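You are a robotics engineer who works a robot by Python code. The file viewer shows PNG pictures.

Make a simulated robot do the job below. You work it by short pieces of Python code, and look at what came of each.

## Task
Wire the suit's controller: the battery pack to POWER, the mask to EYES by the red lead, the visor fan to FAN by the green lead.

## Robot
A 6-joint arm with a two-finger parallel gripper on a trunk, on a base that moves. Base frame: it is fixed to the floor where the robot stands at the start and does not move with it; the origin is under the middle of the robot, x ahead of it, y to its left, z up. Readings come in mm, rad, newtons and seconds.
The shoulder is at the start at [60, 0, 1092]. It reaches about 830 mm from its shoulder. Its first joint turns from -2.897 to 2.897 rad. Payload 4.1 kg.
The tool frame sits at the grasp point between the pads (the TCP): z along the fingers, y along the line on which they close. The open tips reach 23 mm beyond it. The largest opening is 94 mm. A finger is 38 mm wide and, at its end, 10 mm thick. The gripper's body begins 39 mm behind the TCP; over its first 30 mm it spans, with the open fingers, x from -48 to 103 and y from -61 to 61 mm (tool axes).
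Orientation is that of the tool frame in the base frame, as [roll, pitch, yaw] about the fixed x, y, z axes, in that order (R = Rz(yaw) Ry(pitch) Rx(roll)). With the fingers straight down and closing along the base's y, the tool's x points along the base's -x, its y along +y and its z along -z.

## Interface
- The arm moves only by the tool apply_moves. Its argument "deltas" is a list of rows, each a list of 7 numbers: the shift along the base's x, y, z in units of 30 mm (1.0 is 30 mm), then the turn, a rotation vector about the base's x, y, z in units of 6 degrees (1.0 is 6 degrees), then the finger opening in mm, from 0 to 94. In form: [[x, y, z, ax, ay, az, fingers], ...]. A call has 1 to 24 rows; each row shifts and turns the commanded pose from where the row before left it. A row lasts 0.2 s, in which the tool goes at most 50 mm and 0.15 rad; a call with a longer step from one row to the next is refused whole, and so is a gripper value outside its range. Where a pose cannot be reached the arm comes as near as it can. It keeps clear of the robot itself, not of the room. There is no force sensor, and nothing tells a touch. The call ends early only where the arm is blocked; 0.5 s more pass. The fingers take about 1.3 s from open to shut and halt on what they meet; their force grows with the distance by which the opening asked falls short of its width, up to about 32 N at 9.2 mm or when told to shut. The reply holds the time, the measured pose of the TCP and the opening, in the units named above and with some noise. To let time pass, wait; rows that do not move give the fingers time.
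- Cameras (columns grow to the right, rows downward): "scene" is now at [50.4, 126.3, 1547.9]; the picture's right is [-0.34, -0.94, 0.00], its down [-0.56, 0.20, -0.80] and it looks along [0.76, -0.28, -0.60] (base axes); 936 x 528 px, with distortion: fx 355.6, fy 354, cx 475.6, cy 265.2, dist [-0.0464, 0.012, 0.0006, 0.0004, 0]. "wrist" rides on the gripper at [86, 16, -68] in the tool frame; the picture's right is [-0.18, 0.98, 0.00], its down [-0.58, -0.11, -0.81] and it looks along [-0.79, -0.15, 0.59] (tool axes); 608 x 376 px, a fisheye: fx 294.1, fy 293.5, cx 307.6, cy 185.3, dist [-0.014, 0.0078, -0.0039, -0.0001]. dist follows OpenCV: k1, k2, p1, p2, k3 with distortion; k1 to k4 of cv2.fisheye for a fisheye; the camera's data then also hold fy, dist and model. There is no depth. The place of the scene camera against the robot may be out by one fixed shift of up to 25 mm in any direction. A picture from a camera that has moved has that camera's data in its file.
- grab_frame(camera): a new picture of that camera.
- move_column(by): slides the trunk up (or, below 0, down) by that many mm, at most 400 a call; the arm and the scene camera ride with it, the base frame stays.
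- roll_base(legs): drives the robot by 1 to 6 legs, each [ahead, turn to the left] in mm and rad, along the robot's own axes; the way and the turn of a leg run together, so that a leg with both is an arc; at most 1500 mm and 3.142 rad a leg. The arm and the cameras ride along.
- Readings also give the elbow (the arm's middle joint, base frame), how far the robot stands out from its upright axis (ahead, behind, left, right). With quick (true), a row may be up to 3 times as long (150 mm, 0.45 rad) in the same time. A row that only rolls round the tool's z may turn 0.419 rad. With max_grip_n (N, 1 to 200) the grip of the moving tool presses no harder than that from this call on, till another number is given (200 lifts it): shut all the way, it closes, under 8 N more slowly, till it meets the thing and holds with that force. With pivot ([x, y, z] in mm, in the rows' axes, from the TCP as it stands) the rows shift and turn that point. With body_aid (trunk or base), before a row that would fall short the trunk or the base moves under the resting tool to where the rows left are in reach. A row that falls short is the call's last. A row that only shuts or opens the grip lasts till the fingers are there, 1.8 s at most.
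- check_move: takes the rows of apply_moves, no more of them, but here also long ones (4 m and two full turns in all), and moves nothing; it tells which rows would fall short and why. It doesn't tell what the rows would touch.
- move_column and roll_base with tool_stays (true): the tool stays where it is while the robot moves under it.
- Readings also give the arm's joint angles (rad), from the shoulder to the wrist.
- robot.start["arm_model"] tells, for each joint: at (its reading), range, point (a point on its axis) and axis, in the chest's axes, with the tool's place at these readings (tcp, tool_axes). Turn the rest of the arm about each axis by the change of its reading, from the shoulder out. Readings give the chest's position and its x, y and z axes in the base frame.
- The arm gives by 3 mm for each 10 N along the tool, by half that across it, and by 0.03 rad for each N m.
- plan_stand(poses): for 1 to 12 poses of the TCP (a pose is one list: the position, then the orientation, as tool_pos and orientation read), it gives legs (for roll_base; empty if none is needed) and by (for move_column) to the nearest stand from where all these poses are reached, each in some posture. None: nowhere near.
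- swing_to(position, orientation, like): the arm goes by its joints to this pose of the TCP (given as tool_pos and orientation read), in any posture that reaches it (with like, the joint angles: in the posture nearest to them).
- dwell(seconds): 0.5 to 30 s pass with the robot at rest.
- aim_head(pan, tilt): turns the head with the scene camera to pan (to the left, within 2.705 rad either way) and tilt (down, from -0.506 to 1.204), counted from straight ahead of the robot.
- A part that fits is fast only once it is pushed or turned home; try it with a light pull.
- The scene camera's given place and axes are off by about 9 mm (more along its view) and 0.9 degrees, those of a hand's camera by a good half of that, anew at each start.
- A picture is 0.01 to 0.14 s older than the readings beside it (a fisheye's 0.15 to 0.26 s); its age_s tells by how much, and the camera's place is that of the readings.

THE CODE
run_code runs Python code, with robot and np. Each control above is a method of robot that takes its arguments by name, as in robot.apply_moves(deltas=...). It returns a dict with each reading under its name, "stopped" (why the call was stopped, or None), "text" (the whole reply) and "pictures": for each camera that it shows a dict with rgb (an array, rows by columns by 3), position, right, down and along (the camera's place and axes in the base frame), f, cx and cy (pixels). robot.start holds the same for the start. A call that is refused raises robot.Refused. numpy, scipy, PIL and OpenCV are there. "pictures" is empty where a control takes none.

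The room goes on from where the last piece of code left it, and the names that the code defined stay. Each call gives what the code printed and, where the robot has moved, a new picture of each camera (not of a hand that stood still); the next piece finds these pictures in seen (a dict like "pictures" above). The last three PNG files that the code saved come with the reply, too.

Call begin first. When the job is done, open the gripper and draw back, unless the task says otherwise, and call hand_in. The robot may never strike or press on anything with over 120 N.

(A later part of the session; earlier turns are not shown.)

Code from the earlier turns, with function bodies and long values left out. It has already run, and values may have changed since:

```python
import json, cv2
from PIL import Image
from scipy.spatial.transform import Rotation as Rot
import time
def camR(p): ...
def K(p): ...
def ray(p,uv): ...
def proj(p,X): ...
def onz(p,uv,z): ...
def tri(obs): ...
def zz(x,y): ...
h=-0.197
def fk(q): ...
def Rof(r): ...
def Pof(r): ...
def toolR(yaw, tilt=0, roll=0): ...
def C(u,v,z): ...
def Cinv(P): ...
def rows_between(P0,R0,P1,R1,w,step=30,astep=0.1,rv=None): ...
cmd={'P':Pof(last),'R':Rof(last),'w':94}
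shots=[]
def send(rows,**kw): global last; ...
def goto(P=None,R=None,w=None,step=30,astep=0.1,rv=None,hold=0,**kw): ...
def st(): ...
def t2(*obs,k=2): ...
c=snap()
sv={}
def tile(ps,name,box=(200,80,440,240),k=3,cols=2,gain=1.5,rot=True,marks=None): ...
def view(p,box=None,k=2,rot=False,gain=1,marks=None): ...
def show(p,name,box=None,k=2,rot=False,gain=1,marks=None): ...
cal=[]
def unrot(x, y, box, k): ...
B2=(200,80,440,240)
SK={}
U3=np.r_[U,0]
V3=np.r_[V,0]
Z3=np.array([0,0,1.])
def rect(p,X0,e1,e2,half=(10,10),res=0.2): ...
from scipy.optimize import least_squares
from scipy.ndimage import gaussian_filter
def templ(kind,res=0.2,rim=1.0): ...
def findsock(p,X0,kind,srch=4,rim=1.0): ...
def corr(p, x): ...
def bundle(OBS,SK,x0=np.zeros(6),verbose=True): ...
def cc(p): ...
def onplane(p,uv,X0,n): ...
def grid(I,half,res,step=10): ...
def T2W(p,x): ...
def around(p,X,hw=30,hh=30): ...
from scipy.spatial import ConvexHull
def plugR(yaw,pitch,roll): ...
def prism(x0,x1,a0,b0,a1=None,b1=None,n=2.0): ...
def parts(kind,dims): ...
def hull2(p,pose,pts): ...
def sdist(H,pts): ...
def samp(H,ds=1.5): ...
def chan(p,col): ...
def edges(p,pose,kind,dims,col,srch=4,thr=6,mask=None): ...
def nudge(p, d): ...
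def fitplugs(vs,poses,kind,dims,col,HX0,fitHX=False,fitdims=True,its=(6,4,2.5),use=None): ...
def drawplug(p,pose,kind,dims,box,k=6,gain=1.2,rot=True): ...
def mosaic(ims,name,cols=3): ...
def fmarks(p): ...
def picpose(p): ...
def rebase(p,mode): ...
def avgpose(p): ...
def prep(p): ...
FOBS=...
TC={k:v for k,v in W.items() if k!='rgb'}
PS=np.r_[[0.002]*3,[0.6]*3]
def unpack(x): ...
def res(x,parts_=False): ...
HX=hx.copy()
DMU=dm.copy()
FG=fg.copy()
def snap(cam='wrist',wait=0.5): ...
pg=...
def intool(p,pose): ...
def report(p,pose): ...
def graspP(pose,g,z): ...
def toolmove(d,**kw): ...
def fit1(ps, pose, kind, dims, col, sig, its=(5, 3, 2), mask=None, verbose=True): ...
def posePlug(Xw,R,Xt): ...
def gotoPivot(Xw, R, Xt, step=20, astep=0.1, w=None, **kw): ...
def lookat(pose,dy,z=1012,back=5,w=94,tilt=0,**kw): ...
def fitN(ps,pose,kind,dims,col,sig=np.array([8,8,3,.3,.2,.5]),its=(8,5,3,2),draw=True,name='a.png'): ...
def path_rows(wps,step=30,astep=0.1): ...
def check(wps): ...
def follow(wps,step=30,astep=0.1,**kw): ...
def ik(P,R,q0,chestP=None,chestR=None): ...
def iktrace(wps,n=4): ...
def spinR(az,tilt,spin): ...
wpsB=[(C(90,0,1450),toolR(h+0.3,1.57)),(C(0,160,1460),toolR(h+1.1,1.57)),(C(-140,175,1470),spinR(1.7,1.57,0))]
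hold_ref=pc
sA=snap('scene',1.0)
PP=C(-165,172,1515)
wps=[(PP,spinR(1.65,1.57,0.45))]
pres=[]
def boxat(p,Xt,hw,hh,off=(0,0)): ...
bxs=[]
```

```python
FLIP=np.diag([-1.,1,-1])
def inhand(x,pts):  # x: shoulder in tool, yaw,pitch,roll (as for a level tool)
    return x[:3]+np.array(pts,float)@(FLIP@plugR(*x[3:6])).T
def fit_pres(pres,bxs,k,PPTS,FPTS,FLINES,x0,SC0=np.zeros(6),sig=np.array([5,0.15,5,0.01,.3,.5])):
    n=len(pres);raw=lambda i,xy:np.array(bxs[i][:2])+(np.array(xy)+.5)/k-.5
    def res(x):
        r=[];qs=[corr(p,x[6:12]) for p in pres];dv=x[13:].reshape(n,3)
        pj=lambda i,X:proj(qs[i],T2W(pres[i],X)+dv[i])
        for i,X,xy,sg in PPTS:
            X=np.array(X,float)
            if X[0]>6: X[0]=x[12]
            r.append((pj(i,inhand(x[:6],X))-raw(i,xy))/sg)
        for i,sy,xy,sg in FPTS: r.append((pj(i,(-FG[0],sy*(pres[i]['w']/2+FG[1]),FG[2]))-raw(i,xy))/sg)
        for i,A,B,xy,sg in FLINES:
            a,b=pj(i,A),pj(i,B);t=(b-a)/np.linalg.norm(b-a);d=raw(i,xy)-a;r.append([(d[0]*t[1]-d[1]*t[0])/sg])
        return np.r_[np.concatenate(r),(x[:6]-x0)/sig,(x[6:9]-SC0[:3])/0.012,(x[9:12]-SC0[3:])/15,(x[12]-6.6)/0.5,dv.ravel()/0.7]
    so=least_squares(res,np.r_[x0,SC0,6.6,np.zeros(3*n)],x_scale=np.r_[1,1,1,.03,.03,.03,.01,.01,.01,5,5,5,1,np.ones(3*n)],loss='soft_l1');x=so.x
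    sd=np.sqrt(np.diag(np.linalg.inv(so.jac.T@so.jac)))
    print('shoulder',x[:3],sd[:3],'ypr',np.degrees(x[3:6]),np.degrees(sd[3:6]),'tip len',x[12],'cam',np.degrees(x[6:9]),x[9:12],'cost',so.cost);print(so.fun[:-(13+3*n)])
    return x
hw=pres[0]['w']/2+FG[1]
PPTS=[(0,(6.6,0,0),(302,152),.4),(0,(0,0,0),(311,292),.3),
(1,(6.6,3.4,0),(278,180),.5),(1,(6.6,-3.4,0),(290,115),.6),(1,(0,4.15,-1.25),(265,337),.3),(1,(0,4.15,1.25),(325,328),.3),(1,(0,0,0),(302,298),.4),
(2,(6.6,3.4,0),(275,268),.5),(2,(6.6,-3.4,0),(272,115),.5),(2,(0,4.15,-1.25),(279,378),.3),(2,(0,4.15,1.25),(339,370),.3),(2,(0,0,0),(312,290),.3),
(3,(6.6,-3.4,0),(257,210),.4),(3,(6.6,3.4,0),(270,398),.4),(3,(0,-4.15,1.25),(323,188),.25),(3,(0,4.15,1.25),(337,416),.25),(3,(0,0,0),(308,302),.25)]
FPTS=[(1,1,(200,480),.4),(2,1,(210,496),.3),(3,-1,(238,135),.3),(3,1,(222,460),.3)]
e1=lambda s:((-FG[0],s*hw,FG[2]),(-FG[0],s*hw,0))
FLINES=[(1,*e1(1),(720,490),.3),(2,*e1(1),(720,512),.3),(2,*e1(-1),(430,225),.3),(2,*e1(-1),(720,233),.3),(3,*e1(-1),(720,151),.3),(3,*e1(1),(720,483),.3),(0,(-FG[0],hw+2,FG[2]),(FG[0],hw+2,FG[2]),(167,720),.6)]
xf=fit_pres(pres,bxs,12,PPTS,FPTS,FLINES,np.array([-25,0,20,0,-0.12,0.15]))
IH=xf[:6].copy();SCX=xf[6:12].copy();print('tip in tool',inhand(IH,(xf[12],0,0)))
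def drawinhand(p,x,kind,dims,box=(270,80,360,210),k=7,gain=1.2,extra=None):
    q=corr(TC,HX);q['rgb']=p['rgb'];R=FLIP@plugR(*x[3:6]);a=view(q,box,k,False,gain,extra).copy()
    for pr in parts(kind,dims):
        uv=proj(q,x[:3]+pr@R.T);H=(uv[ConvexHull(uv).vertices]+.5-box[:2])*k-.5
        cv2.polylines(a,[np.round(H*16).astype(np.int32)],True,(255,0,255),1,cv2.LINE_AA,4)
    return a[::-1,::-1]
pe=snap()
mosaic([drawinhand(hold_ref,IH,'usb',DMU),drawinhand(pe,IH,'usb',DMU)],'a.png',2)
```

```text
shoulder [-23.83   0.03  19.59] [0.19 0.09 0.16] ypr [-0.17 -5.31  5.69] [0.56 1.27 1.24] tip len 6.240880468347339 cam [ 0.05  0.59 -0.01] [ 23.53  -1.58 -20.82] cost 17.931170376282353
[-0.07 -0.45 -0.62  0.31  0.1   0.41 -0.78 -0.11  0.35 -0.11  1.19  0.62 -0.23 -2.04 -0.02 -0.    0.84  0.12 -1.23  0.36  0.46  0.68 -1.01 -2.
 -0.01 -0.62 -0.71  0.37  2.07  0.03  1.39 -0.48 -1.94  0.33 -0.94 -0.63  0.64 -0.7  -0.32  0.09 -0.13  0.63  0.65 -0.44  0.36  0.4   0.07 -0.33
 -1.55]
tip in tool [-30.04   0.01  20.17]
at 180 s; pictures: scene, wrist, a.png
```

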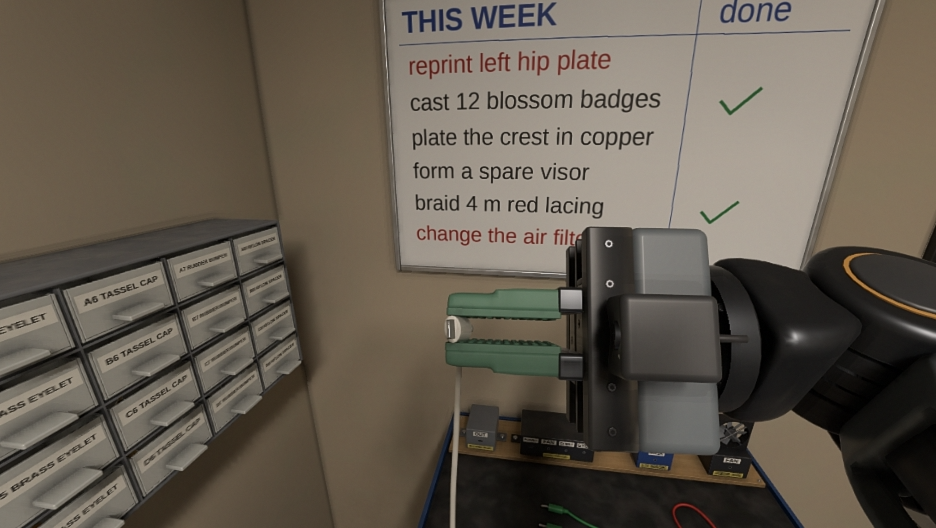

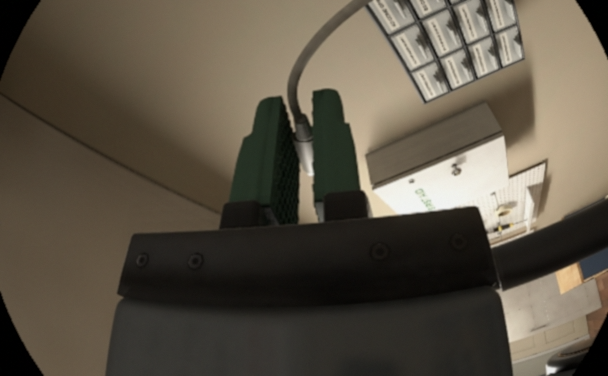

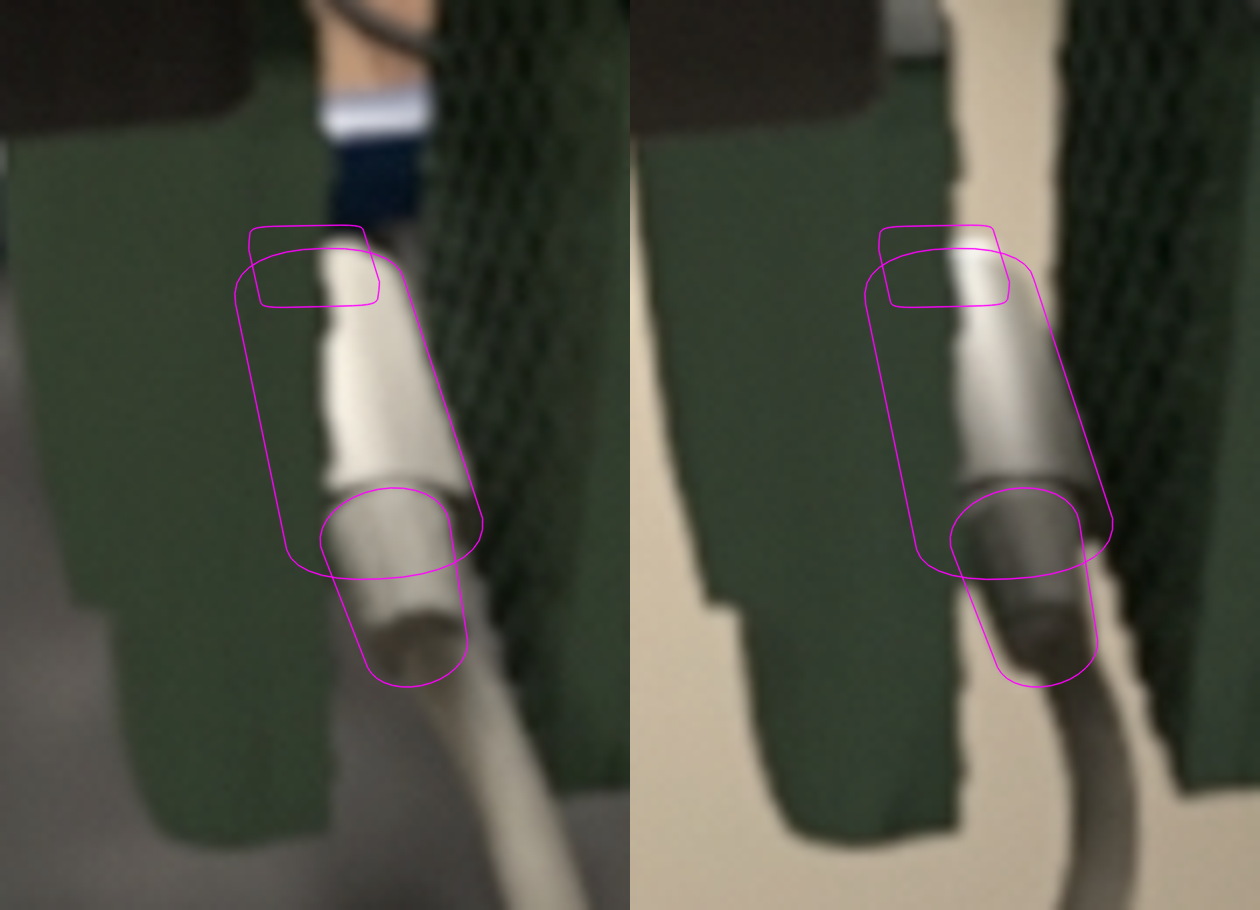

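```python
IH[4]=np.radians(-5.7);IH[2]-=0.25;TIPL=6.4
wps=[(PP,spinR(1.65,1.57,0)),(C(0,150,1470),toolR(h+1.1,1.57)),(C(30,70,1450),toolR(h+0.6,1.45))]
print(check(wps));follow(wps,step=15,astep=0.1);st()
last=robot.aim_head(pan=0.0,tilt=0.75);sA=snap('scene',1.5)
```

```text
every row is in reach
t 187.0 cab [  32.29   70.18 1449.2 ] err [ 2.28 -0.27 -0.8 ] [-0.08 -0.22  0.35] w 10.9 q [0.138, -0.515, 0.0, 1.929, 1.237, 0.785, -1.225]
at 190 s; pictures: scene, wrist
```

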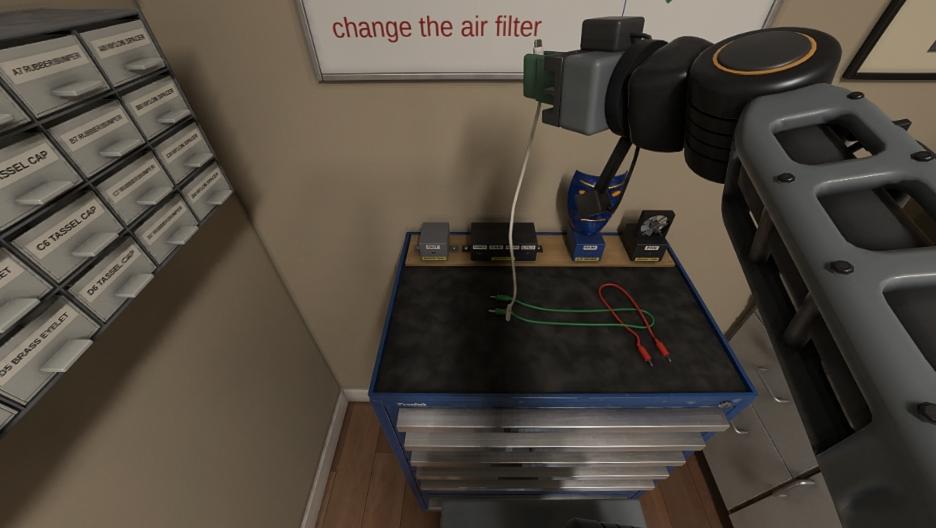

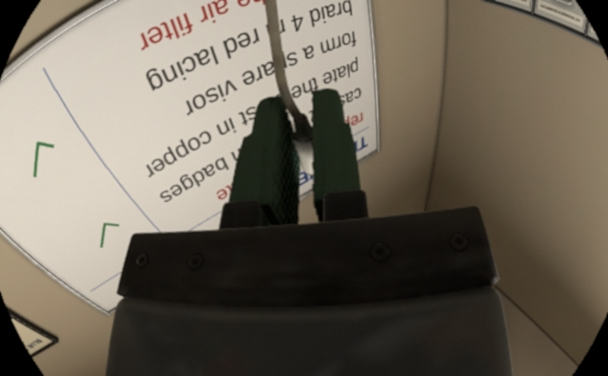

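```python
def cs(p): return corr(p,SCX*[0,0,0,1,1,1])
print(Cinv(onplane(cs(sA),(508,320),C(52,0,0),U3)), Cinv(onz(cs(sA),(490,311),965)),'true',Cinv(pg[1,:3]+plugR(*pg[1,3:])[:,0]*14))
ps=[]
for wp in [(C(25,70,1370),toolR(h+0.7,1.3)),(C(25,150,1300),toolR(h+0.9,0.8)),(C(50,235,1200),toolR(h+0.7,0.35)),(C(140,255,1100),toolR(h+0.25,0.12))]:
    if not follow([wp],step=15,astep=0.08): break
    st();ps.append(snap('scene'))
tile(ps,'a.png',box=(330,130,680,420),k=2,cols=2,rot=False,gain=1.3)
```

```text
[  52.     86.12 1055.31] [147.5  112.78 965.  ] true [141.53 118.38 965.21]
t 194.1 cab [  27.86   71.43 1369.6 ] err [ 3.08  0.85 -0.4 ] [-0.19 -0.24 -0.08] w 10.9 q [0.175, -0.513, 0.0, 2.091, 1.23, 0.895, -1.363]
t 197.0 cab [  26.71  150.74 1298.7 ] err [ 1.82  0.39 -1.3 ] [ 0.06 -0.17 -0.09] w 10.9 q [-0.194, -0.339, 0.0, 1.951, 0.606, 0.955, -0.913]
t 199.8 cab [  51.87  234.69 1199.1 ] err [ 1.77 -0.67 -0.9 ] [-0.03 -0.34  0.19] w 10.9 q [-0.552, 0.012, 0.0, 1.782, 0.059, 0.995, -0.175]
t 202.9 cab [ 142.64  255.56 1098.8 ] err [ 2.7   0.03 -1.2 ] [-0.25 -0.24  0.17] w 10.9 q [-0.522, 0.476, 0.0, 1.435, -0.042, 1.114, 0.288]
at 203 s; pictures: scene, wrist, a.png
```

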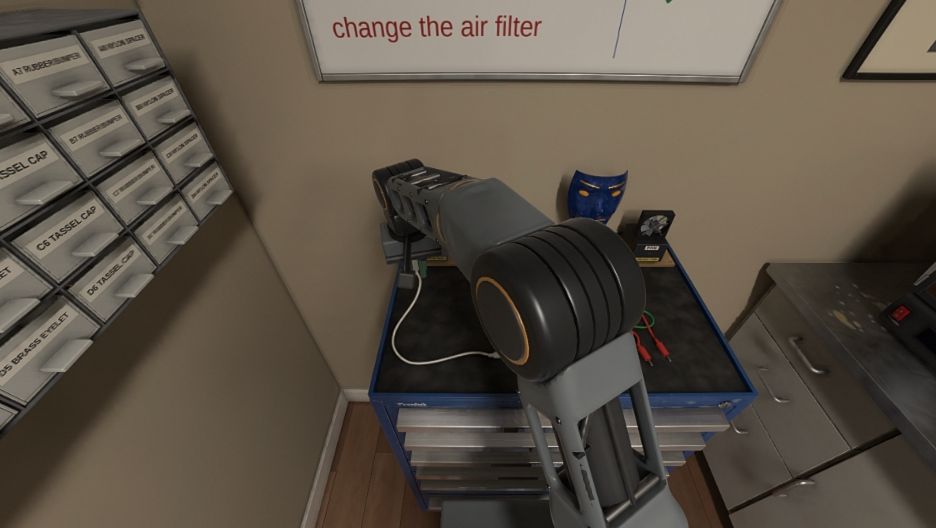

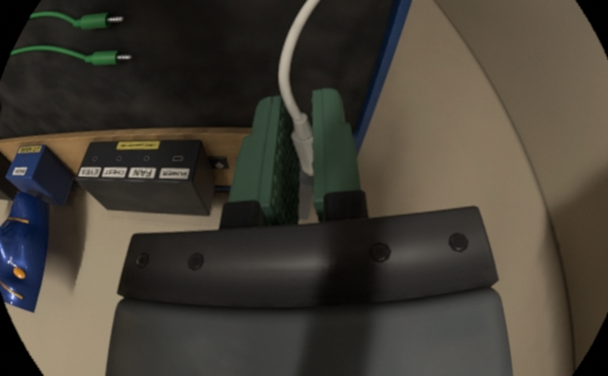

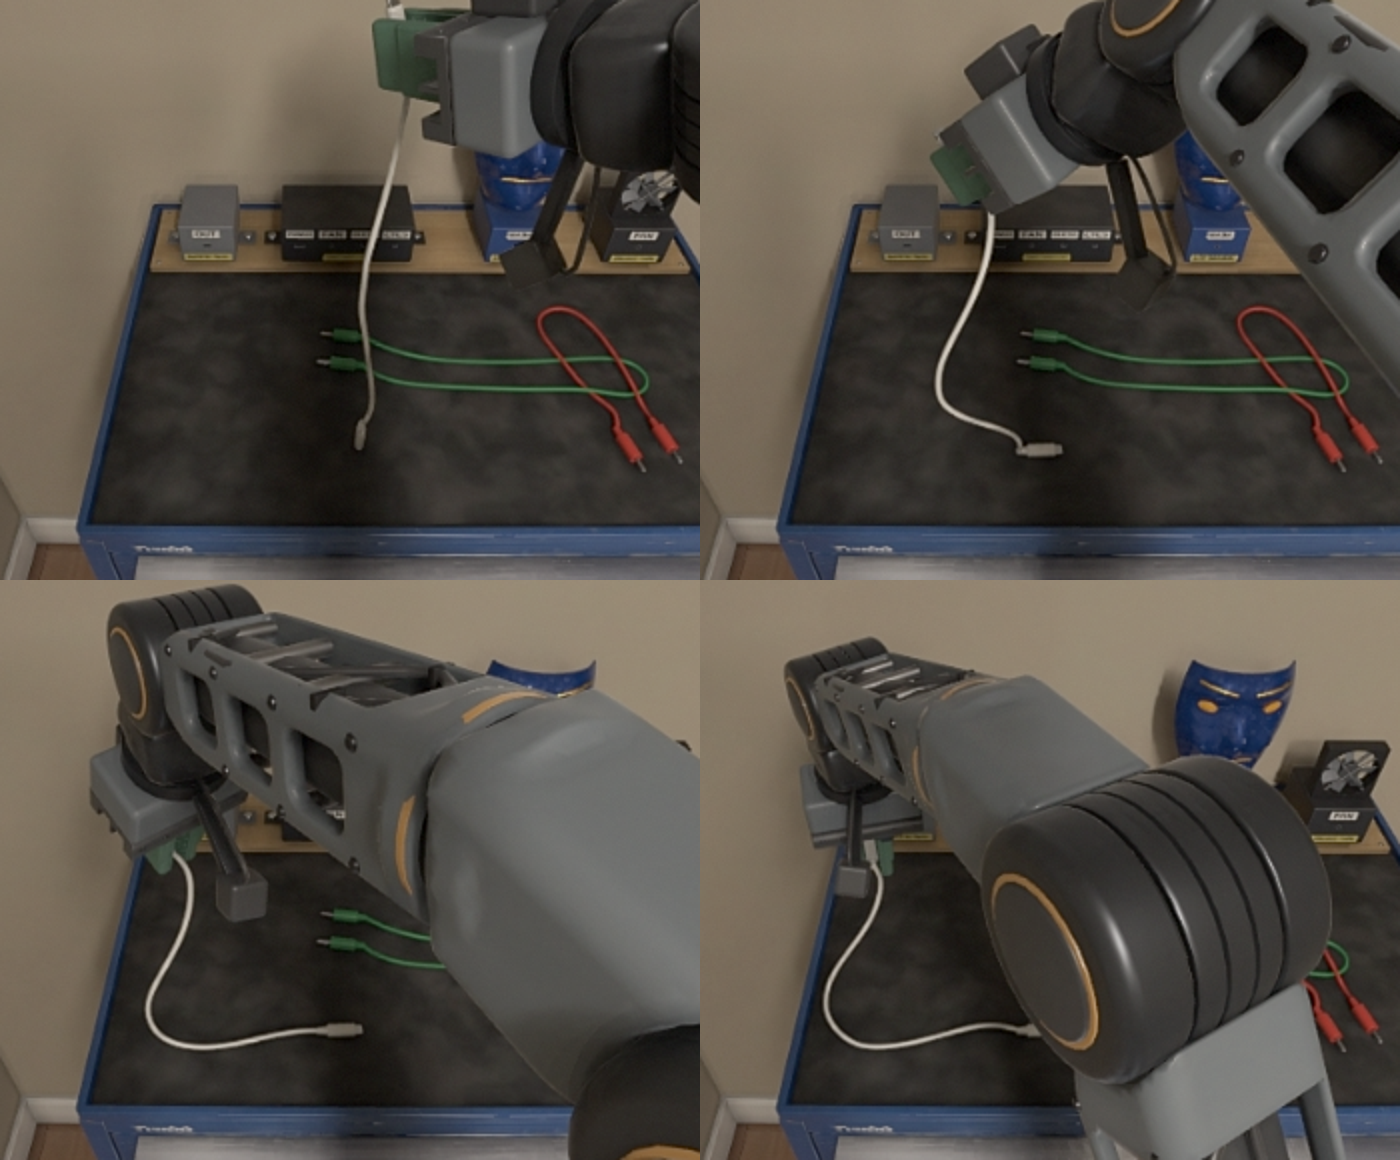

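```python
bv=[]
for u,v,z,ya,ti in [(205,290,1045,0.0,0.15),(222,288,1030,0.0,0.2),(225,270,1030,0.35,0.15),(222,200,1030,0.0,0.2),(205,195,1045,-0.1,0.15),(225,243,1040,0,0.15)]:
    P=C(u,v,z);R=toolR(h+ya,ti)
    ck=check([(P,R)])
    if 'every row' not in ck: print(ck);continue
    if not goto(P,R,step=15): break
    bv.append(snap());st()
tile(bv,'a.png',box=(80,60,520,260),k=2,cols=2,gain=1.4)
```

```text
t 205.8 cab [ 209.41  290.91 1043.9 ] err [ 4.5   0.03 -1.1 ] [-0.26  0.05  0.44] w 10.9 q [-0.529, 0.784, 0.0, 1.103, -0.087, 1.129, 0.559]
t 207.1 cab [ 224.55  290.67 1027.8 ] err [ 3.02  2.12 -2.2 ] [ 0.25 -0.05  0.13] w 10.9 q [-0.52, 0.819, 0.0, 1.091, -0.11, 1.059, 0.567]
t 208.8 cab [ 226.9   271.77 1027.7 ] err [ 2.21  1.36 -2.3 ] [ 0.13 -0.27 -0.12] w 10.9 q [-0.468, 0.812, 0.0, 1.101, -0.019, 1.075, 0.131]
t 210.7 cab [ 225.48  201.22 1026.1 ] err [ 3.65  0.52 -3.9 ] [-0.19 -0.2   0.22] w 10.9 q [-0.379, 0.679, 0.0, 1.339, -0.094, 0.937, 0.426]
t 212.0 cab [ 207.27  195.35 1042.3 ] err [ 2.3 -0.1 -2.7] [-0.23 -0.05 -0.01] w 10.9 q [-0.38, 0.632, 0.0, 1.365, -0.087, 1.012, 0.525]
t 213.7 cab [ 227.22  244.6  1039.1 ] err [ 2.49  1.14 -0.9 ] [ 0.09 -0.02 -0.08] w 10.9 q [-0.442, 0.764, 0.0, 1.15, -0.07, 1.093, 0.473]
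at 214 s; pictures: scene, wrist, a.png
```

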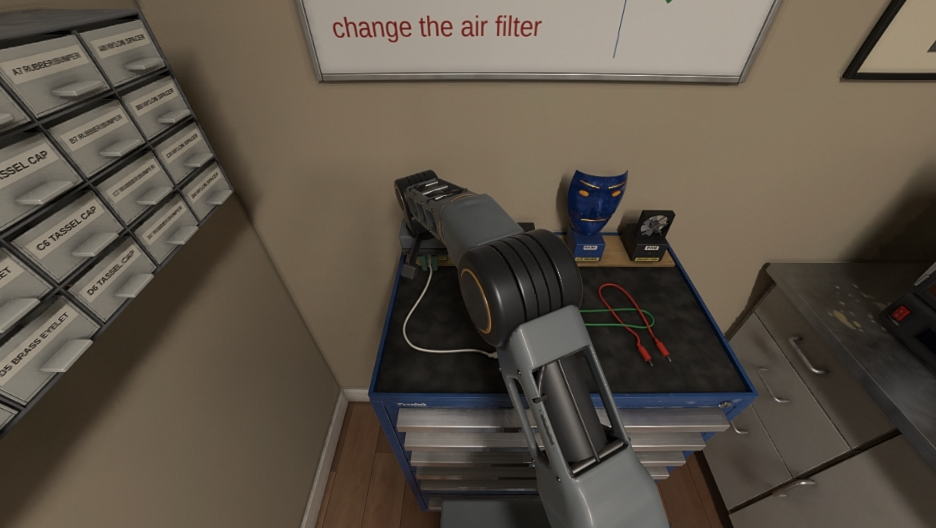

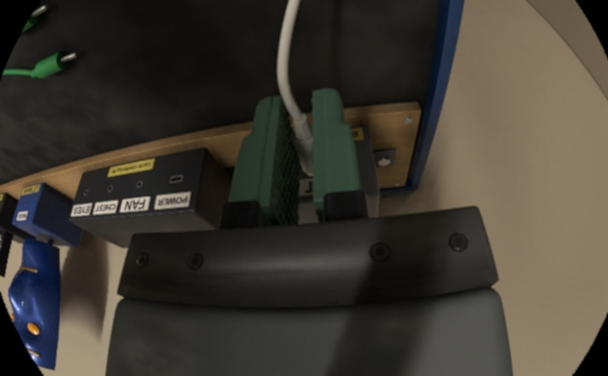

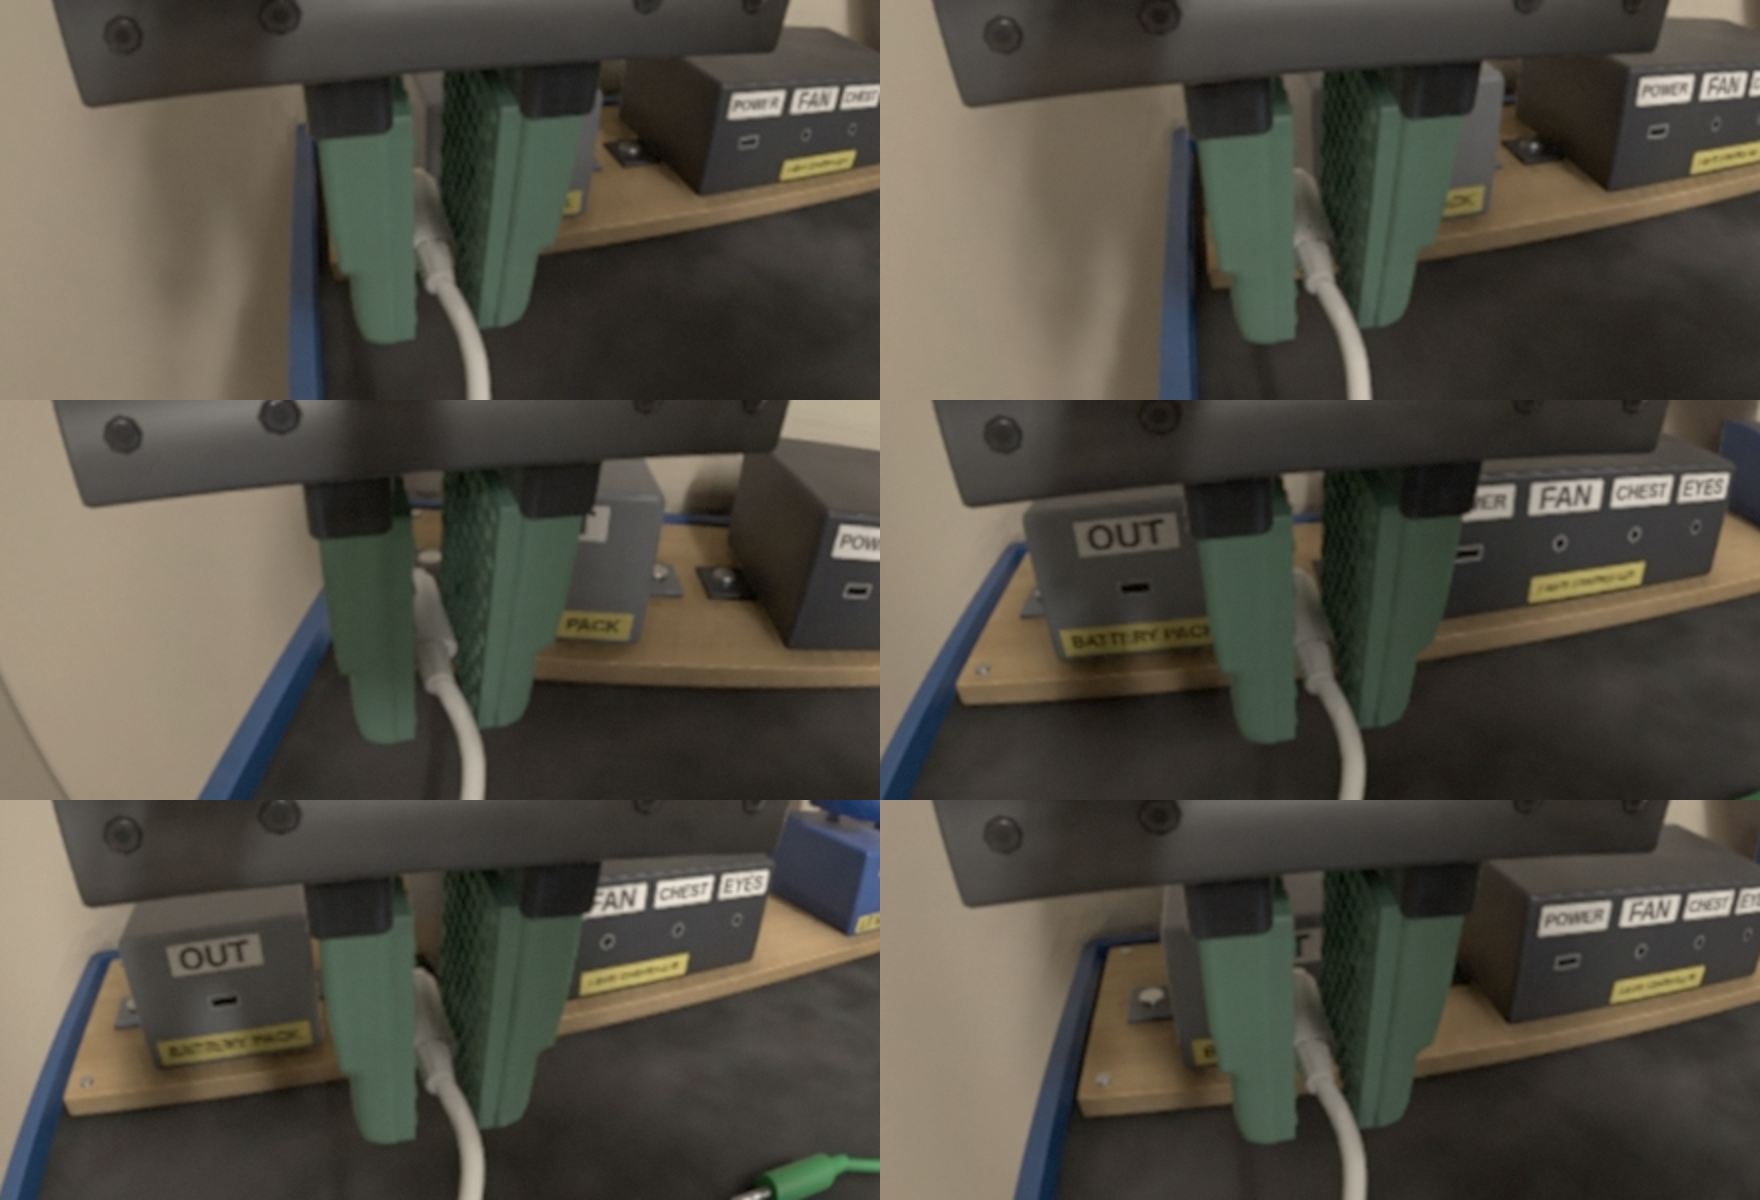

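```python
def boxpts(x,y,z,n=8):
    g=[np.linspace(*a,n) for a in (x,y,z)];return np.array(np.meshgrid(*g)).reshape(3,-1).T
_mc={}
def gmask(w,held=True):
    key=(round(w*2),held)
    if key in _mc: return _mc[key]
    tc=corr(TC,HX);m=np.zeros((376,608),np.uint8)
    bs=[boxpts((-19,19),(s*(w/2),s*(w/2+11)),(-39,23.5)) for s in(1,-1)]+[boxpts((-19,19.5),(s*(w/2),s*(w/2+14)),(-39,4)) for s in(1,-1)]+[boxpts((-20,22),(s*(w/2+3),s*(w/2+16)),(-39,-27)) for s in(1,-1)]
    bs+=[boxpts((-28,28),(a,a+12.2),(-120,-38.5)) for a in np.arange(-61,60,12.2)]
    if w<16 and held: bs.append(boxpts((-27,15),(-6,6),(13,24)))
    for b in bs:
        uv=proj(tc,b);cv2.fillConvexPoly(m,np.round(uv[ConvexHull(uv).vertices]).astype(np.int32),1)
    yy,xx=np.mgrid[:376,:608];m[np.hypot(xx-307.6,yy-185.3)>305]=1
    m=cv2.dilate(m,np.ones((3,3),np.uint8));_mc[key]=m;return m
FU=290.55
def ortho(q,X0,e1,e2,half,res):
    xs=np.arange(-half[0],half[0]+1e-6,res);ys=np.arange(-half[1],half[1]+1e-6,res);gx,gy=np.meshgrid(xs,ys)
    uv=proj(q,(X0+gx[...,None]*e1+gy[...,None]*e2).reshape(-1,3)).reshape(len(ys),len(xs),2).astype(np.float32)
    I=cv2.remap(q['rgb'],uv[...,0],uv[...,1],cv2.INTER_CUBIC)
    M=cv2.remap(gmask(q['w']),uv[...,0],uv[...,1],cv2.INTER_NEAREST,borderMode=cv2.BORDER_CONSTANT,borderValue=1)
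    return I,M
rowsI=[]
for p in [bv[3],bv[4],sv['bat'],cal[3],cal[8],cal[7],sv['ctlL']]:
    I,M=ortho(cc(p),C(FU,150,995),-V3,-Z3,(160,32),0.2);I=(255*(I/255)**0.7).astype(np.uint8);I[M>0]//=3
    for v in range(0,301,50): cv2.putText(I,str(v),(int((310-v)/0.2)-10,318),0,0.5,(255,0,255));cv2.line(I,(int((310-v)/0.2),290),(int((310-v)/0.2),305),(255,0,255))
    rowsI.append(I)
Image.fromarray(np.vstack(rowsI[:4])).save('a.png')
a=bv[3]['rgb'].copy();a[gmask(bv[3]['w'])>0]//=2;Image.fromarray(a).save('b.png')
```

```text
at 214 s; pictures: a.png, b.png
```

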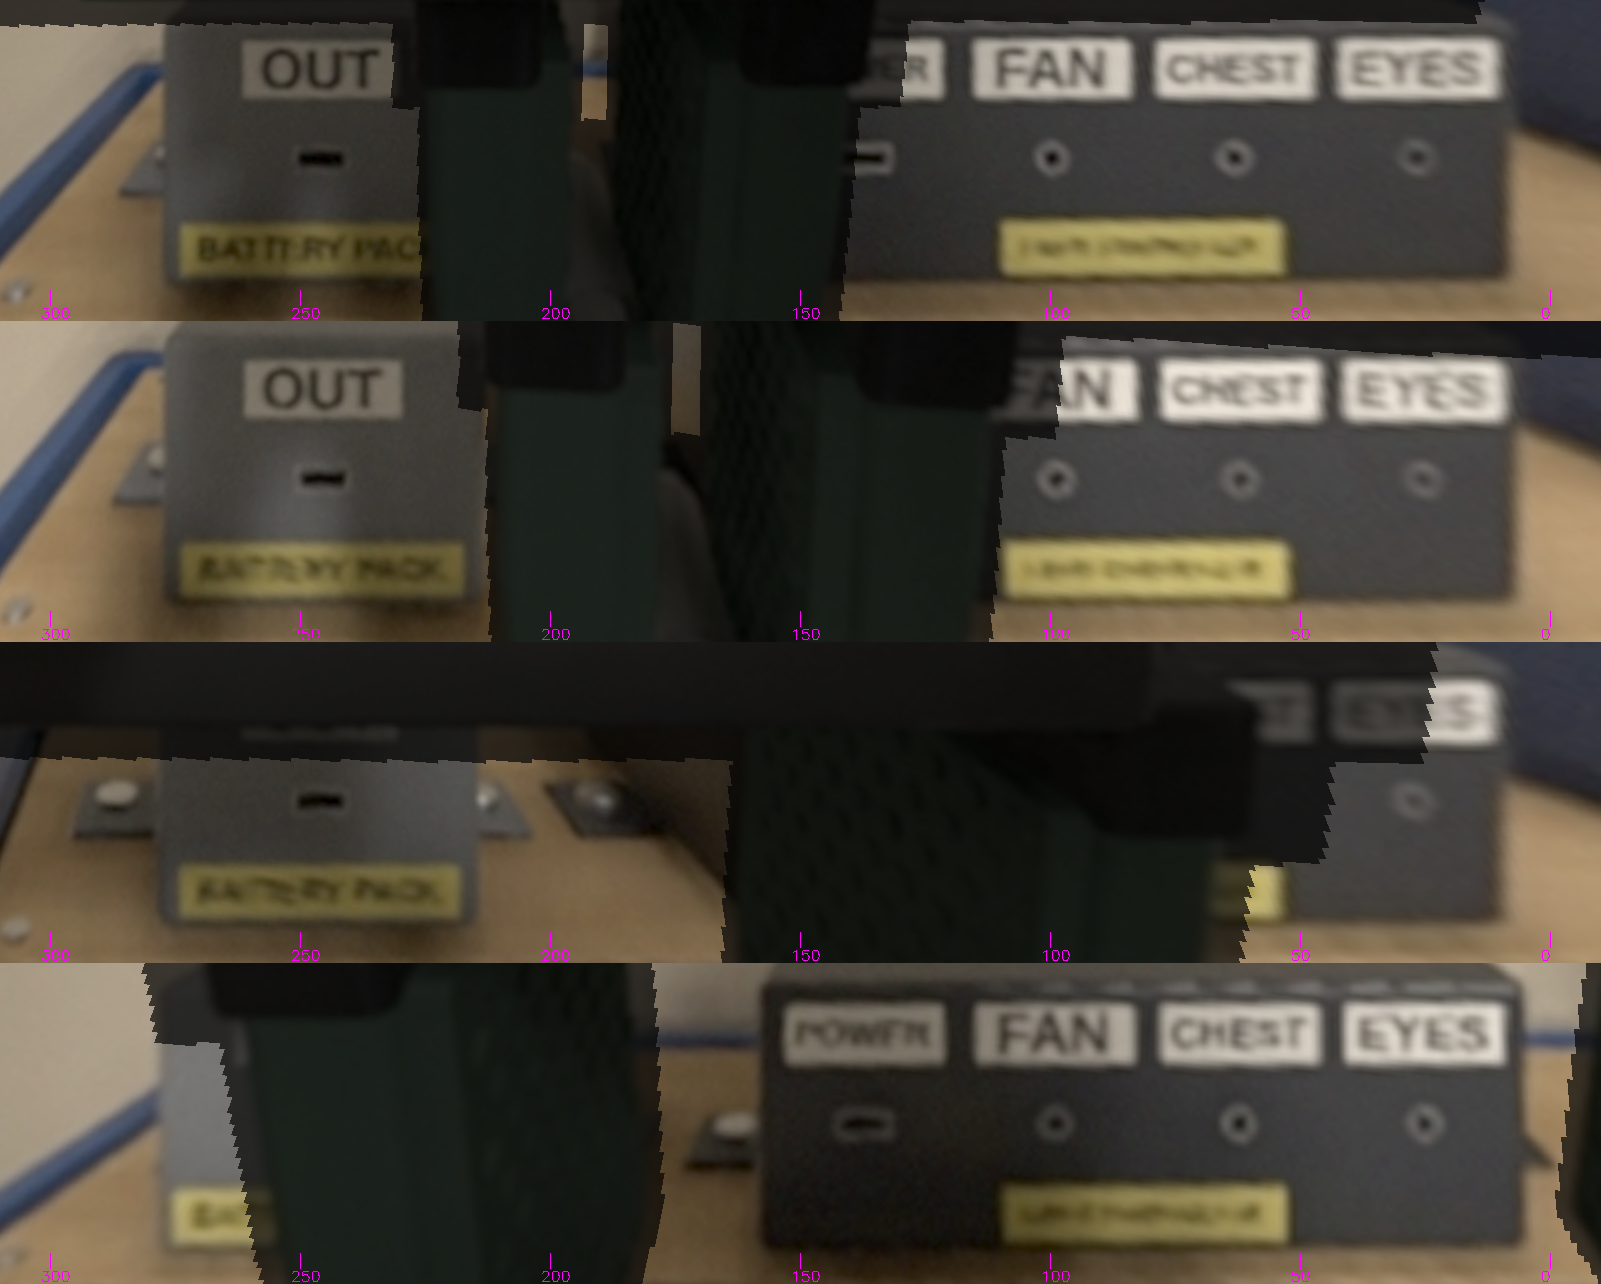

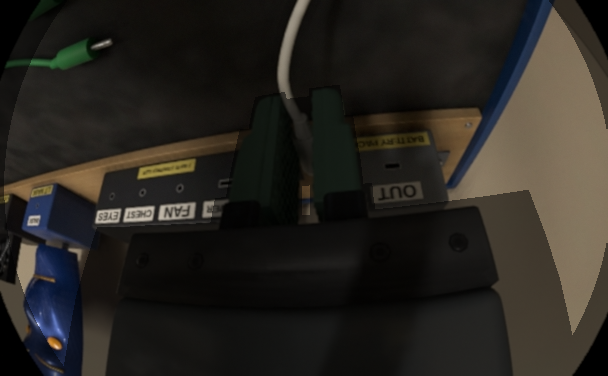

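```python
RES=0.25
def mkT(kind):
    def g(hx,hy): return np.meshgrid(np.arange(-hx,hx+1e-6,RES),np.arange(-hy,hy+1e-6,RES))
    if kind=='jack': gx,gy=g(5,5);r=np.hypot(gx,gy);T=np.where(r<1.85,-0.8,np.where(r<3.4,1,0))
    if kind=='usb': gx,gy=g(7.5,4.5);T=np.where((abs(gx)<4.4)&(abs(gy)<1.45),-0.8,np.where((abs(gx)<5.9)&(abs(gy)<3),1,0))
    if kind=='slot': gx,gy=g(7.5,4.5);T=np.where((abs(gx)<4.4)&(abs(gy)<1.45),-1,0)
    if kind=='wl': gx,gy=g(18,8);T=np.where((abs(gx)<16)&(abs(gy)<6),np.where((abs(gx)<13)&(abs(gy)<3.5),.7,1),0)
    if kind=='yl': gx,gy=g(30,7);T=np.where((abs(gx)<28.3)&(abs(gy)<5.3),np.where((abs(gx)<24.5)&(abs(gy)<2.3),.7,1),0)
    if kind=='screw': gx,gy=g(5,5);T=(np.hypot(gx,gy)<2.5)*1.
    return gaussian_filter(T.astype(np.float32),0.6/RES)
TT={k:mkT(k) for k in ('jack','usb','slot','wl','yl','screw')}
LM={}
for k in ('POWER','FAN','CHEST','EYES','bat','mask','fan'):
    X=SK[k].copy()
    if k in('bat','mask','fan'): c_=Cinv(X);X=C(FU,c_[1],995)
    LM[k]=[X,{'POWER':'usb','bat':'slot'}.get(k,'jack')];LM['L'+k]=[X+Z3*17.7,'wl']
    if k in('bat','mask','fan'): LM['Y'+k]=[X-Z3*18,'yl']
LM['Yctl']=[C(FU,81,977),'yl']
X=tri([(cc(bv[3]),unrot(982-880,670-400,(80,60,520,260),2)),(cc(bv[5]),unrot(1103-880,1079-800,(80,60,520,260),2)),(cc(sv['bat']),unrot(127,1182-960,B2,3))]);print(Cinv(X[0]),X[1])
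LM['scL']=[X[0],'screw'];LM['scR']=[onz(cc(sv['fan']),unrot(568,180,B2,3),X[0][2]),'screw'];print(Cinv(LM['scR'][0]))
def detect(q,name,srch=3.5,minsc=0.6):
    X0,kind=LM[name];T=TT[kind];e2=-U3 if kind=='screw' else -Z3
    d=X0-q['position'];D=np.linalg.norm(d)
    if D>420 or (kind!='screw' and d@U3/D<0.38) or d@q['along']<0.2*D: return None
    if kind in('jack','usb','slot','screw') and D>300: return None
    half=((T.shape[1]-1)/2*RES+srch,(T.shape[0]-1)/2*RES+srch)
    I,M=ortho(q,X0,-V3,e2,half,RES);I=I.astype(np.float32)
    if M.mean()>0.4: return None
    G=I[...,2]-0.6*I[...,0] if kind=='screw' else ((I[...,0]+I[...,1])/2-0.8*I[...,2] if kind=='yl' else I[...,:2].mean(2))
    S_=cv2.matchTemplate(G,T,cv2.TM_CCOEFF_NORMED);_,mx,_,(x,y)=cv2.minMaxLoc(S_)
    if mx<minsc or not(0<x<S_.shape[1]-1 and 0<y<S_.shape[0]-1): return None
    if M[y+3:y+T.shape[0]-3,x+3:x+T.shape[1]-3].any(): return None
    dx=(S_[y,x-1]-S_[y,x+1])/(2*(S_[y,x-1]-2*mx+S_[y,x+1]));dy=(S_[y-1,x]-S_[y+1,x])/(2*(S_[y-1,x]-2*mx+S_[y+1,x]))
    return proj(q,X0-V3*((x+dx)*RES-srch)+e2*((y+dy)*RES-srch)),mx
REF=[c]+list(sv.values())+cal[1:9]+bv
def collect(p,d=np.zeros(6),srch=3.5):
    q=nudge(cc(p),d);o={}
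    for k in LM:
        r=detect(q,k,srch)
        if r is not None: o[k]=r[0]
    return o
def mapBA(REF,OB,fitHX=True):
    global HX
    names=[k for k in LM if sum(k in o for o in OB)>=1];n=len(names);m=len(REF);X0=np.array([LM[k][0] for k in names])
    face=[i for i,k in enumerate(names) if LM[k][1]!='screw'];socks=[i for i,k in enumerate(names) if LM[k][1] in('jack','usb','slot')]
    idx=[[names.index(k) for k in o] for o in OB];uvs=[np.array(list(o.values())).reshape(-1,2) for o in OB]
    def res(x):
        hx=x[:6];X=x[6:6+3*n].reshape(n,3);pl=x[6+3*n:10+3*n];dv=x[10+3*n:].reshape(m,6);r=[]
        for p,d,i,uv in zip(REF,dv,idx,uvs):
            if len(i): r.append((proj(nudge(corr(p,hx),d),X[i])-uv).ravel()/0.2)
        c_=Cinv(X)
        r+=[(c_[face,0]-pl[0]-pl[1]*c_[face,1]/300)/0.25,(c_[socks,2]-pl[2]-pl[3]*c_[socks,1]/300)/0.15,(X-X0).ravel()/5,(dv/PS).ravel(),(hx-HX0)/np.r_[[.002]*3,[.4]*3]]
        tc=corr(TC,hx);r.append(np.concatenate([(proj(tc,(sx*FG[0],sy*(w/2+FG[1]),FG[2]))-uv)/sg for w,sx,sy,uv,sg in FOBS]))
        return np.concatenate(r)
    so=least_squares(res,np.r_[HX,X0.ravel(),FU,0,995,0,np.zeros(6*m)],x_scale=np.r_[[.003]*3,np.ones(3+3*n+4),np.tile(PS,m)],loss='soft_l1',max_nfev=12);x=so.x
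    HX=x[:6].copy()
    for i,k in enumerate(names): LM[k][0]=x[6+3*i:9+3*i].copy()
    N=sum(2*len(i) for i in idx);print('hx',np.degrees(HX[:3]),HX[3:],'plane',x[6+3*n:10+3*n],'rms px',so.fun[:N].std()*0.2,'N',N//2)
    return x[10+3*n:].reshape(m,6),names
HX0=HX.copy();t0=time.time()
OB=[collect(p) for p in REF];print([len(o) for o in OB])
dvR,nm=mapBA(REF,OB)
for k in nm: print(k,Cinv(LM[k][0]),sum(k in o for o in OB))
print(dvR*np.r_[[57.3]*3,1,1,1],time.time()-t0)
```

```text
[292.11 307.55 968.19] [array([-0. ,  1.1]), array([-0.4, -0.7]), array([ 0.4, -0.4])]
[ 289.6  -325.57  968.19]
[1, 3, 7, 7, 7, 3, 5, 3, 9, 12, 8, 5, 7, 8, 7, 7, 6, 9, 11, 9]
hx [-0.33 -0.07  0.49] [ 0.83  4.54 -1.05] plane [290.52   0.07 994.93   0.7 ] rms px 0.09888269681283135 N 134
POWER [290.58 136.34 995.28] 10
LPOWER [ 290.4   136.35 1013.31] 5
FAN [290.65  98.3  995.17] 14
LFAN [ 290.53   98.23 1013.19] 8
CHEST [290.7   61.29 995.06] 12
LCHEST [ 290.51   61.32 1013.12] 9
EYES [290.67  24.18 994.97] 8
LEYES [ 290.54   24.2  1013.04] 6
bat [290.62 245.43 995.47] 8
Lbat [ 290.58  245.52 1013.4 ] 5
Ybat [290.52 245.61 977.45] 5
mask [ 290.52 -119.93  994.65] 3
Lmask [ 290.54 -119.93 1012.75] 6
Ymask [ 290.37 -119.96  976.53] 7
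fan [ 290.43 -265.39  994.3 ] 1
Yfan [ 290.45 -265.5   976.02] 2
Yctl [290.31  80.24 977.29] 16
scL [290.94 306.51 969.38] 8
scR [ 289.89 -326.12  968.95] 1
[[-0.01  0.   -0.01 -0.03 -0.11  0.01]
 [ 0.01 -0.02  0.01  0.21  0.13  0.28]
 [-0.02 -0.   -0.03  0.37  0.08 -0.01]
 [ 0.03 -0.02 -0.05  0.02 -0.62  0.22]
 [-0.02 -0.01 -0.01 -0.26 -0.03  0.1 ]
 [-0.03  0.02  0.04 -0.14  0.12  0.04]
 [ 0.05  0.02  0.03  0.54  0.54 -1.4 ]
 [-0.07  0.    0.09  0.27  0.24  0.38]
 [ 0.01 -0.    0.    0.07  0.18 -0.01]
 [ 0.03 -0.03  0.06  0.31  0.7  -0.03]
 [ 0.1   0.01 -0.06 -0.27  0.53 -0.17]
 [ 0.1  -0.03 -0.09  0.09 -0.26  0.3 ]
 [ 0.   -0.   -0.07  0.54 -0.54 -0.17]
 [-0.06  0.01 -0.01  0.34  0.09 -0.21]
 [-0.02  0.01 -0.05 -0.19 -0.02  0.12]
 [-0.04  0.02 -0.02 -0.22  0.01 -0.13]
 [ 0.02  0.01 -0.02 -0.11 -0.14 -0.07]
 [ 0.05 -0.02 -0.03 -0.42  0.13  0.24]
 [-0.06  0.    0.05  0.08  0.59 -0.23]
 [-0.01  0.03 -0.01 -0.71 -0.16 -0.26]] 12.577808141708374
at 214 s; pictures: none, as the robot has not moved
```

```python
def localize(p,verbose=False):
    d=np.zeros(6)
    for sr in (4,2):
        o=collect(p,d,sr)
        if not o: print('no landmarks');break
        X=np.array([LM[k][0] for k in o]);uv=np.array(list(o.values()));q0=cc(p)
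        so=least_squares(lambda d:np.r_[(proj(nudge(q0,d),X)-uv).ravel()/0.15,d/(PS*[1,1,1,1.3,1.3,1.3])],d,x_scale=PS,loss='soft_l1');d=so.x
    q=nudge(cc(p),d);q['lm']=list(o);q['d']=d
    if o:
        q['sd']=np.sqrt(np.diag(np.linalg.inv(so.jac.T@so.jac)))[3:];q['rms']=so.fun[:-6].std()*0.15
        if verbose: print(list(o),'nudge',np.degrees(d[:3]),d[3:],'sd',q['sd'],'rms',round(q['rms'],2))
    return q
def toolR_for(IH,roll=0.002,yaw=0,pitch=0): return plugR(h+yaw,pitch,roll)@(FLIP@plugR(*IH[3:6])).T
def tiperr(q,name):
    tip=T2W(q,inhand(IH,(TIPL,0,0)));d=tip-LM[name][0];e=np.array([d@U3,d@V3,d[2]])
    a=Rot.from_matrix(q['Rt']@FLIP@plugR(*IH[3:6])).as_euler('ZYX');return e,np.degrees([a[0]-h,-a[1],a[2]])
def look(name,verbose=False,wait=0.5):
    p=snap(wait=wait);q=localize(p,verbose);e,a=tiperr(q,name)
    print('tip u,v,z',e,'ypr',a,'n',len(q['lm']),'rms',round(q.get('rms',-1),2),'| cmd',Cinv(cmd['P']),'w',last['width']);return q,e
def shift(du=0,dv=0,dz=0,step=3,**kw): return goto(cmd['P']+U3*du+V3*dv+Z3*dz,step=step,**kw)
def servo(name,u,tol=0.2,n=5,gain=1.0,off=(0,0)):
    for i in range(n):
        q,e=look(name,i==0);d=np.array([u,*off])-e
        if abs(d[1])<tol and abs(d[2])<tol and abs(d[0])<0.6: break
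        shift(*(d*gain))
    return q,e
def sockview(q,name,k=10,box=(285,150,345,210),gain=1.5):
    X=LM[name][0];usb=LM[name][1]!='jack'
    m=[X]+([X+V3*a+Z3*b for a in(-4.4,4.4) for b in(-1.45,1.45)] if usb else [])
    return view(q,box,k,True,gain,proj(q,m))
Rins=toolR_for(IH);XTIP=inhand(IH,(TIPL,0,0))
P=LM['bat'][0]-U3*14-Rins@XTIP;print(Cinv(P),check([(P+U3*20,Rins)]))
goto(P+Z3*10-U3*8,Rins,step=10);goto(P,step=5)
q,e=servo('bat',-8)
mosaic([sockview(q,'bat'),view(q,(285,150,345,210),10,True,1.5)],'a.png',2)
```

```text
[ 244.59  246.97 1012.29] every row is in reach
['POWER', 'FAN', 'LFAN', 'CHEST', 'LCHEST', 'EYES', 'LEYES', 'Yctl', 'scL'] nudge [-0.04 -0.    0.07] [0.22 0.   0.49] sd [0.17 0.11 0.15] rms 0.08
tip u,v,z [-10.52   2.21  -1.27] ypr [-0.04  0.32 -0.07] n 9 rms 0.08 | cmd [ 244.59  246.97 1012.29] w 10.9
tip u,v,z [-8.39 -0.08 -0.33] ypr [-0.02  0.28 -0.07] n 10 rms 0.09 | cmd [ 247.11  244.76 1013.56] w 10.9
tip u,v,z [-8.44 -0.02 -0.24] ypr [-0.02  0.29 -0.06] n 10 rms 0.09 | cmd [ 247.5   244.84 1013.89] w 10.9
tip u,v,z [-8.46  0.03 -0.22] ypr [-0.03  0.29 -0.06] n 10 rms 0.08 | cmd [ 247.95  244.86 1014.13] w 10.9
tip u,v,z [-7.41  0.14  0.56] ypr [-0.05  0.28 -0.06] n 10 rms 0.06 | cmd [ 248.4   244.83 1014.35] w 10.9
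at 220 s; pictures: scene, wrist, a.png
```

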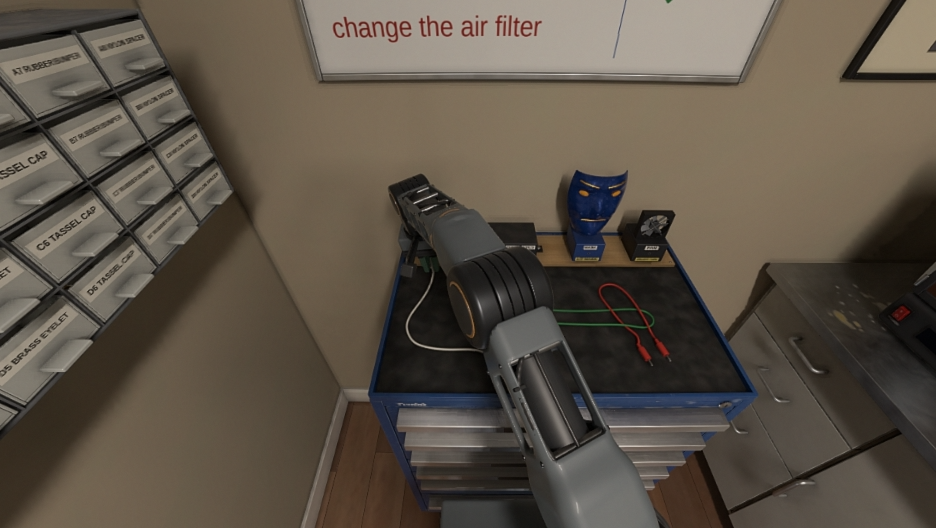

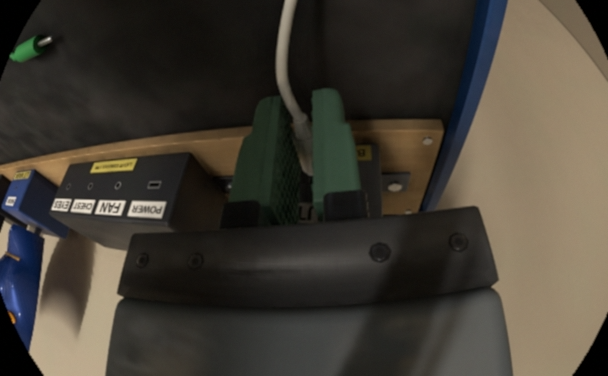

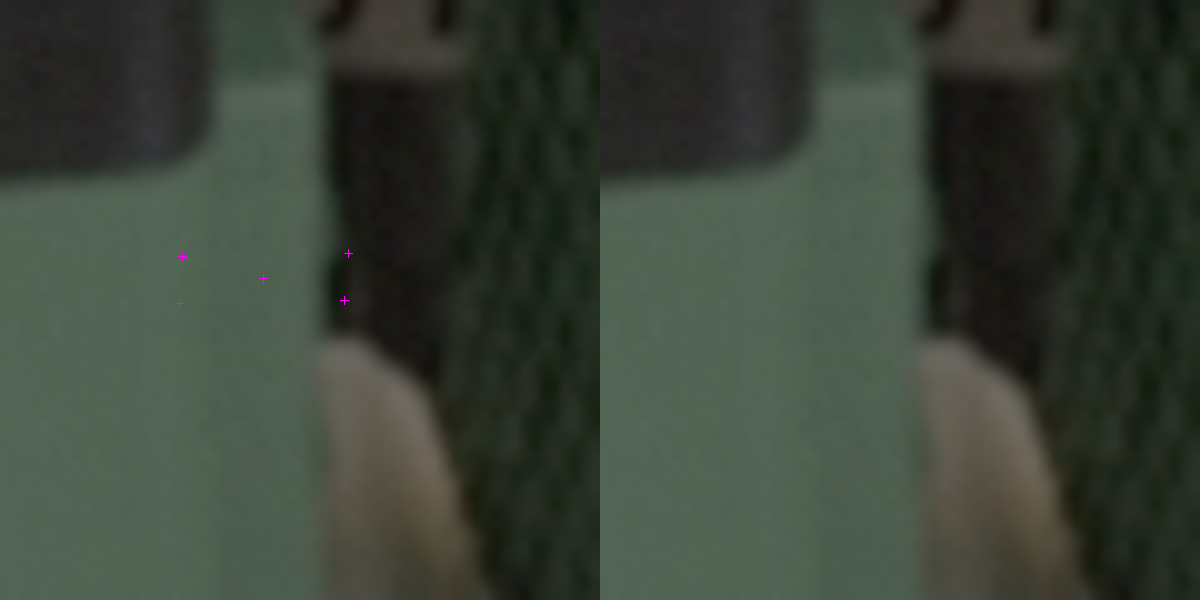

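```python
p_before=shots[-1]
goto(hold=3,max_grip_n=25);q,e=look('bat')
def creep(name,us,gain=0.8,off=(0,0)):
    global q,e
    out=[]
    for u in us:
        d=np.array([u,*off])-e;shift(d[0],d[1]*gain,d[2]*gain,step=2);q,e=look(name);out.append(q)
    return out
qs=creep('bat',[-5.5,-3.5,-1.8])
mosaic([drawinhand(p_before,IH,'usb',DMU,gain=1.6),drawinhand(q,IH,'usb',DMU,gain=1.6)],'b.png',2)
mosaic([sockview(x,'bat',gain=2) for x in qs],'a.png',3)
```

```text
tip u,v,z [-8.43 -0.58  0.3 ] ypr [-0.02  0.28 -0.07] n 10 rms 0.08 | cmd [ 247.81  244.69 1013.79] w 10.2
tip u,v,z [-4.96  0.41  0.63] ypr [-0.02  0.31 -0.03] n 10 rms 0.07 | cmd [ 250.74  245.15 1013.55] w 10.2
tip u,v,z [-3.93 -0.48 -0.6 ] ypr [-0.04  0.28 -0.05] n 10 rms 0.06 | cmd [ 252.2   244.82 1013.05] w 10.2
tip u,v,z [-1.95 -0.22 -0.26] ypr [-0.01  0.26 -0.06] n 10 rms 0.09 | cmd [ 254.32  245.21 1013.53] w 10.2
at 226 s; pictures: scene, wrist, b.png, a.png
```

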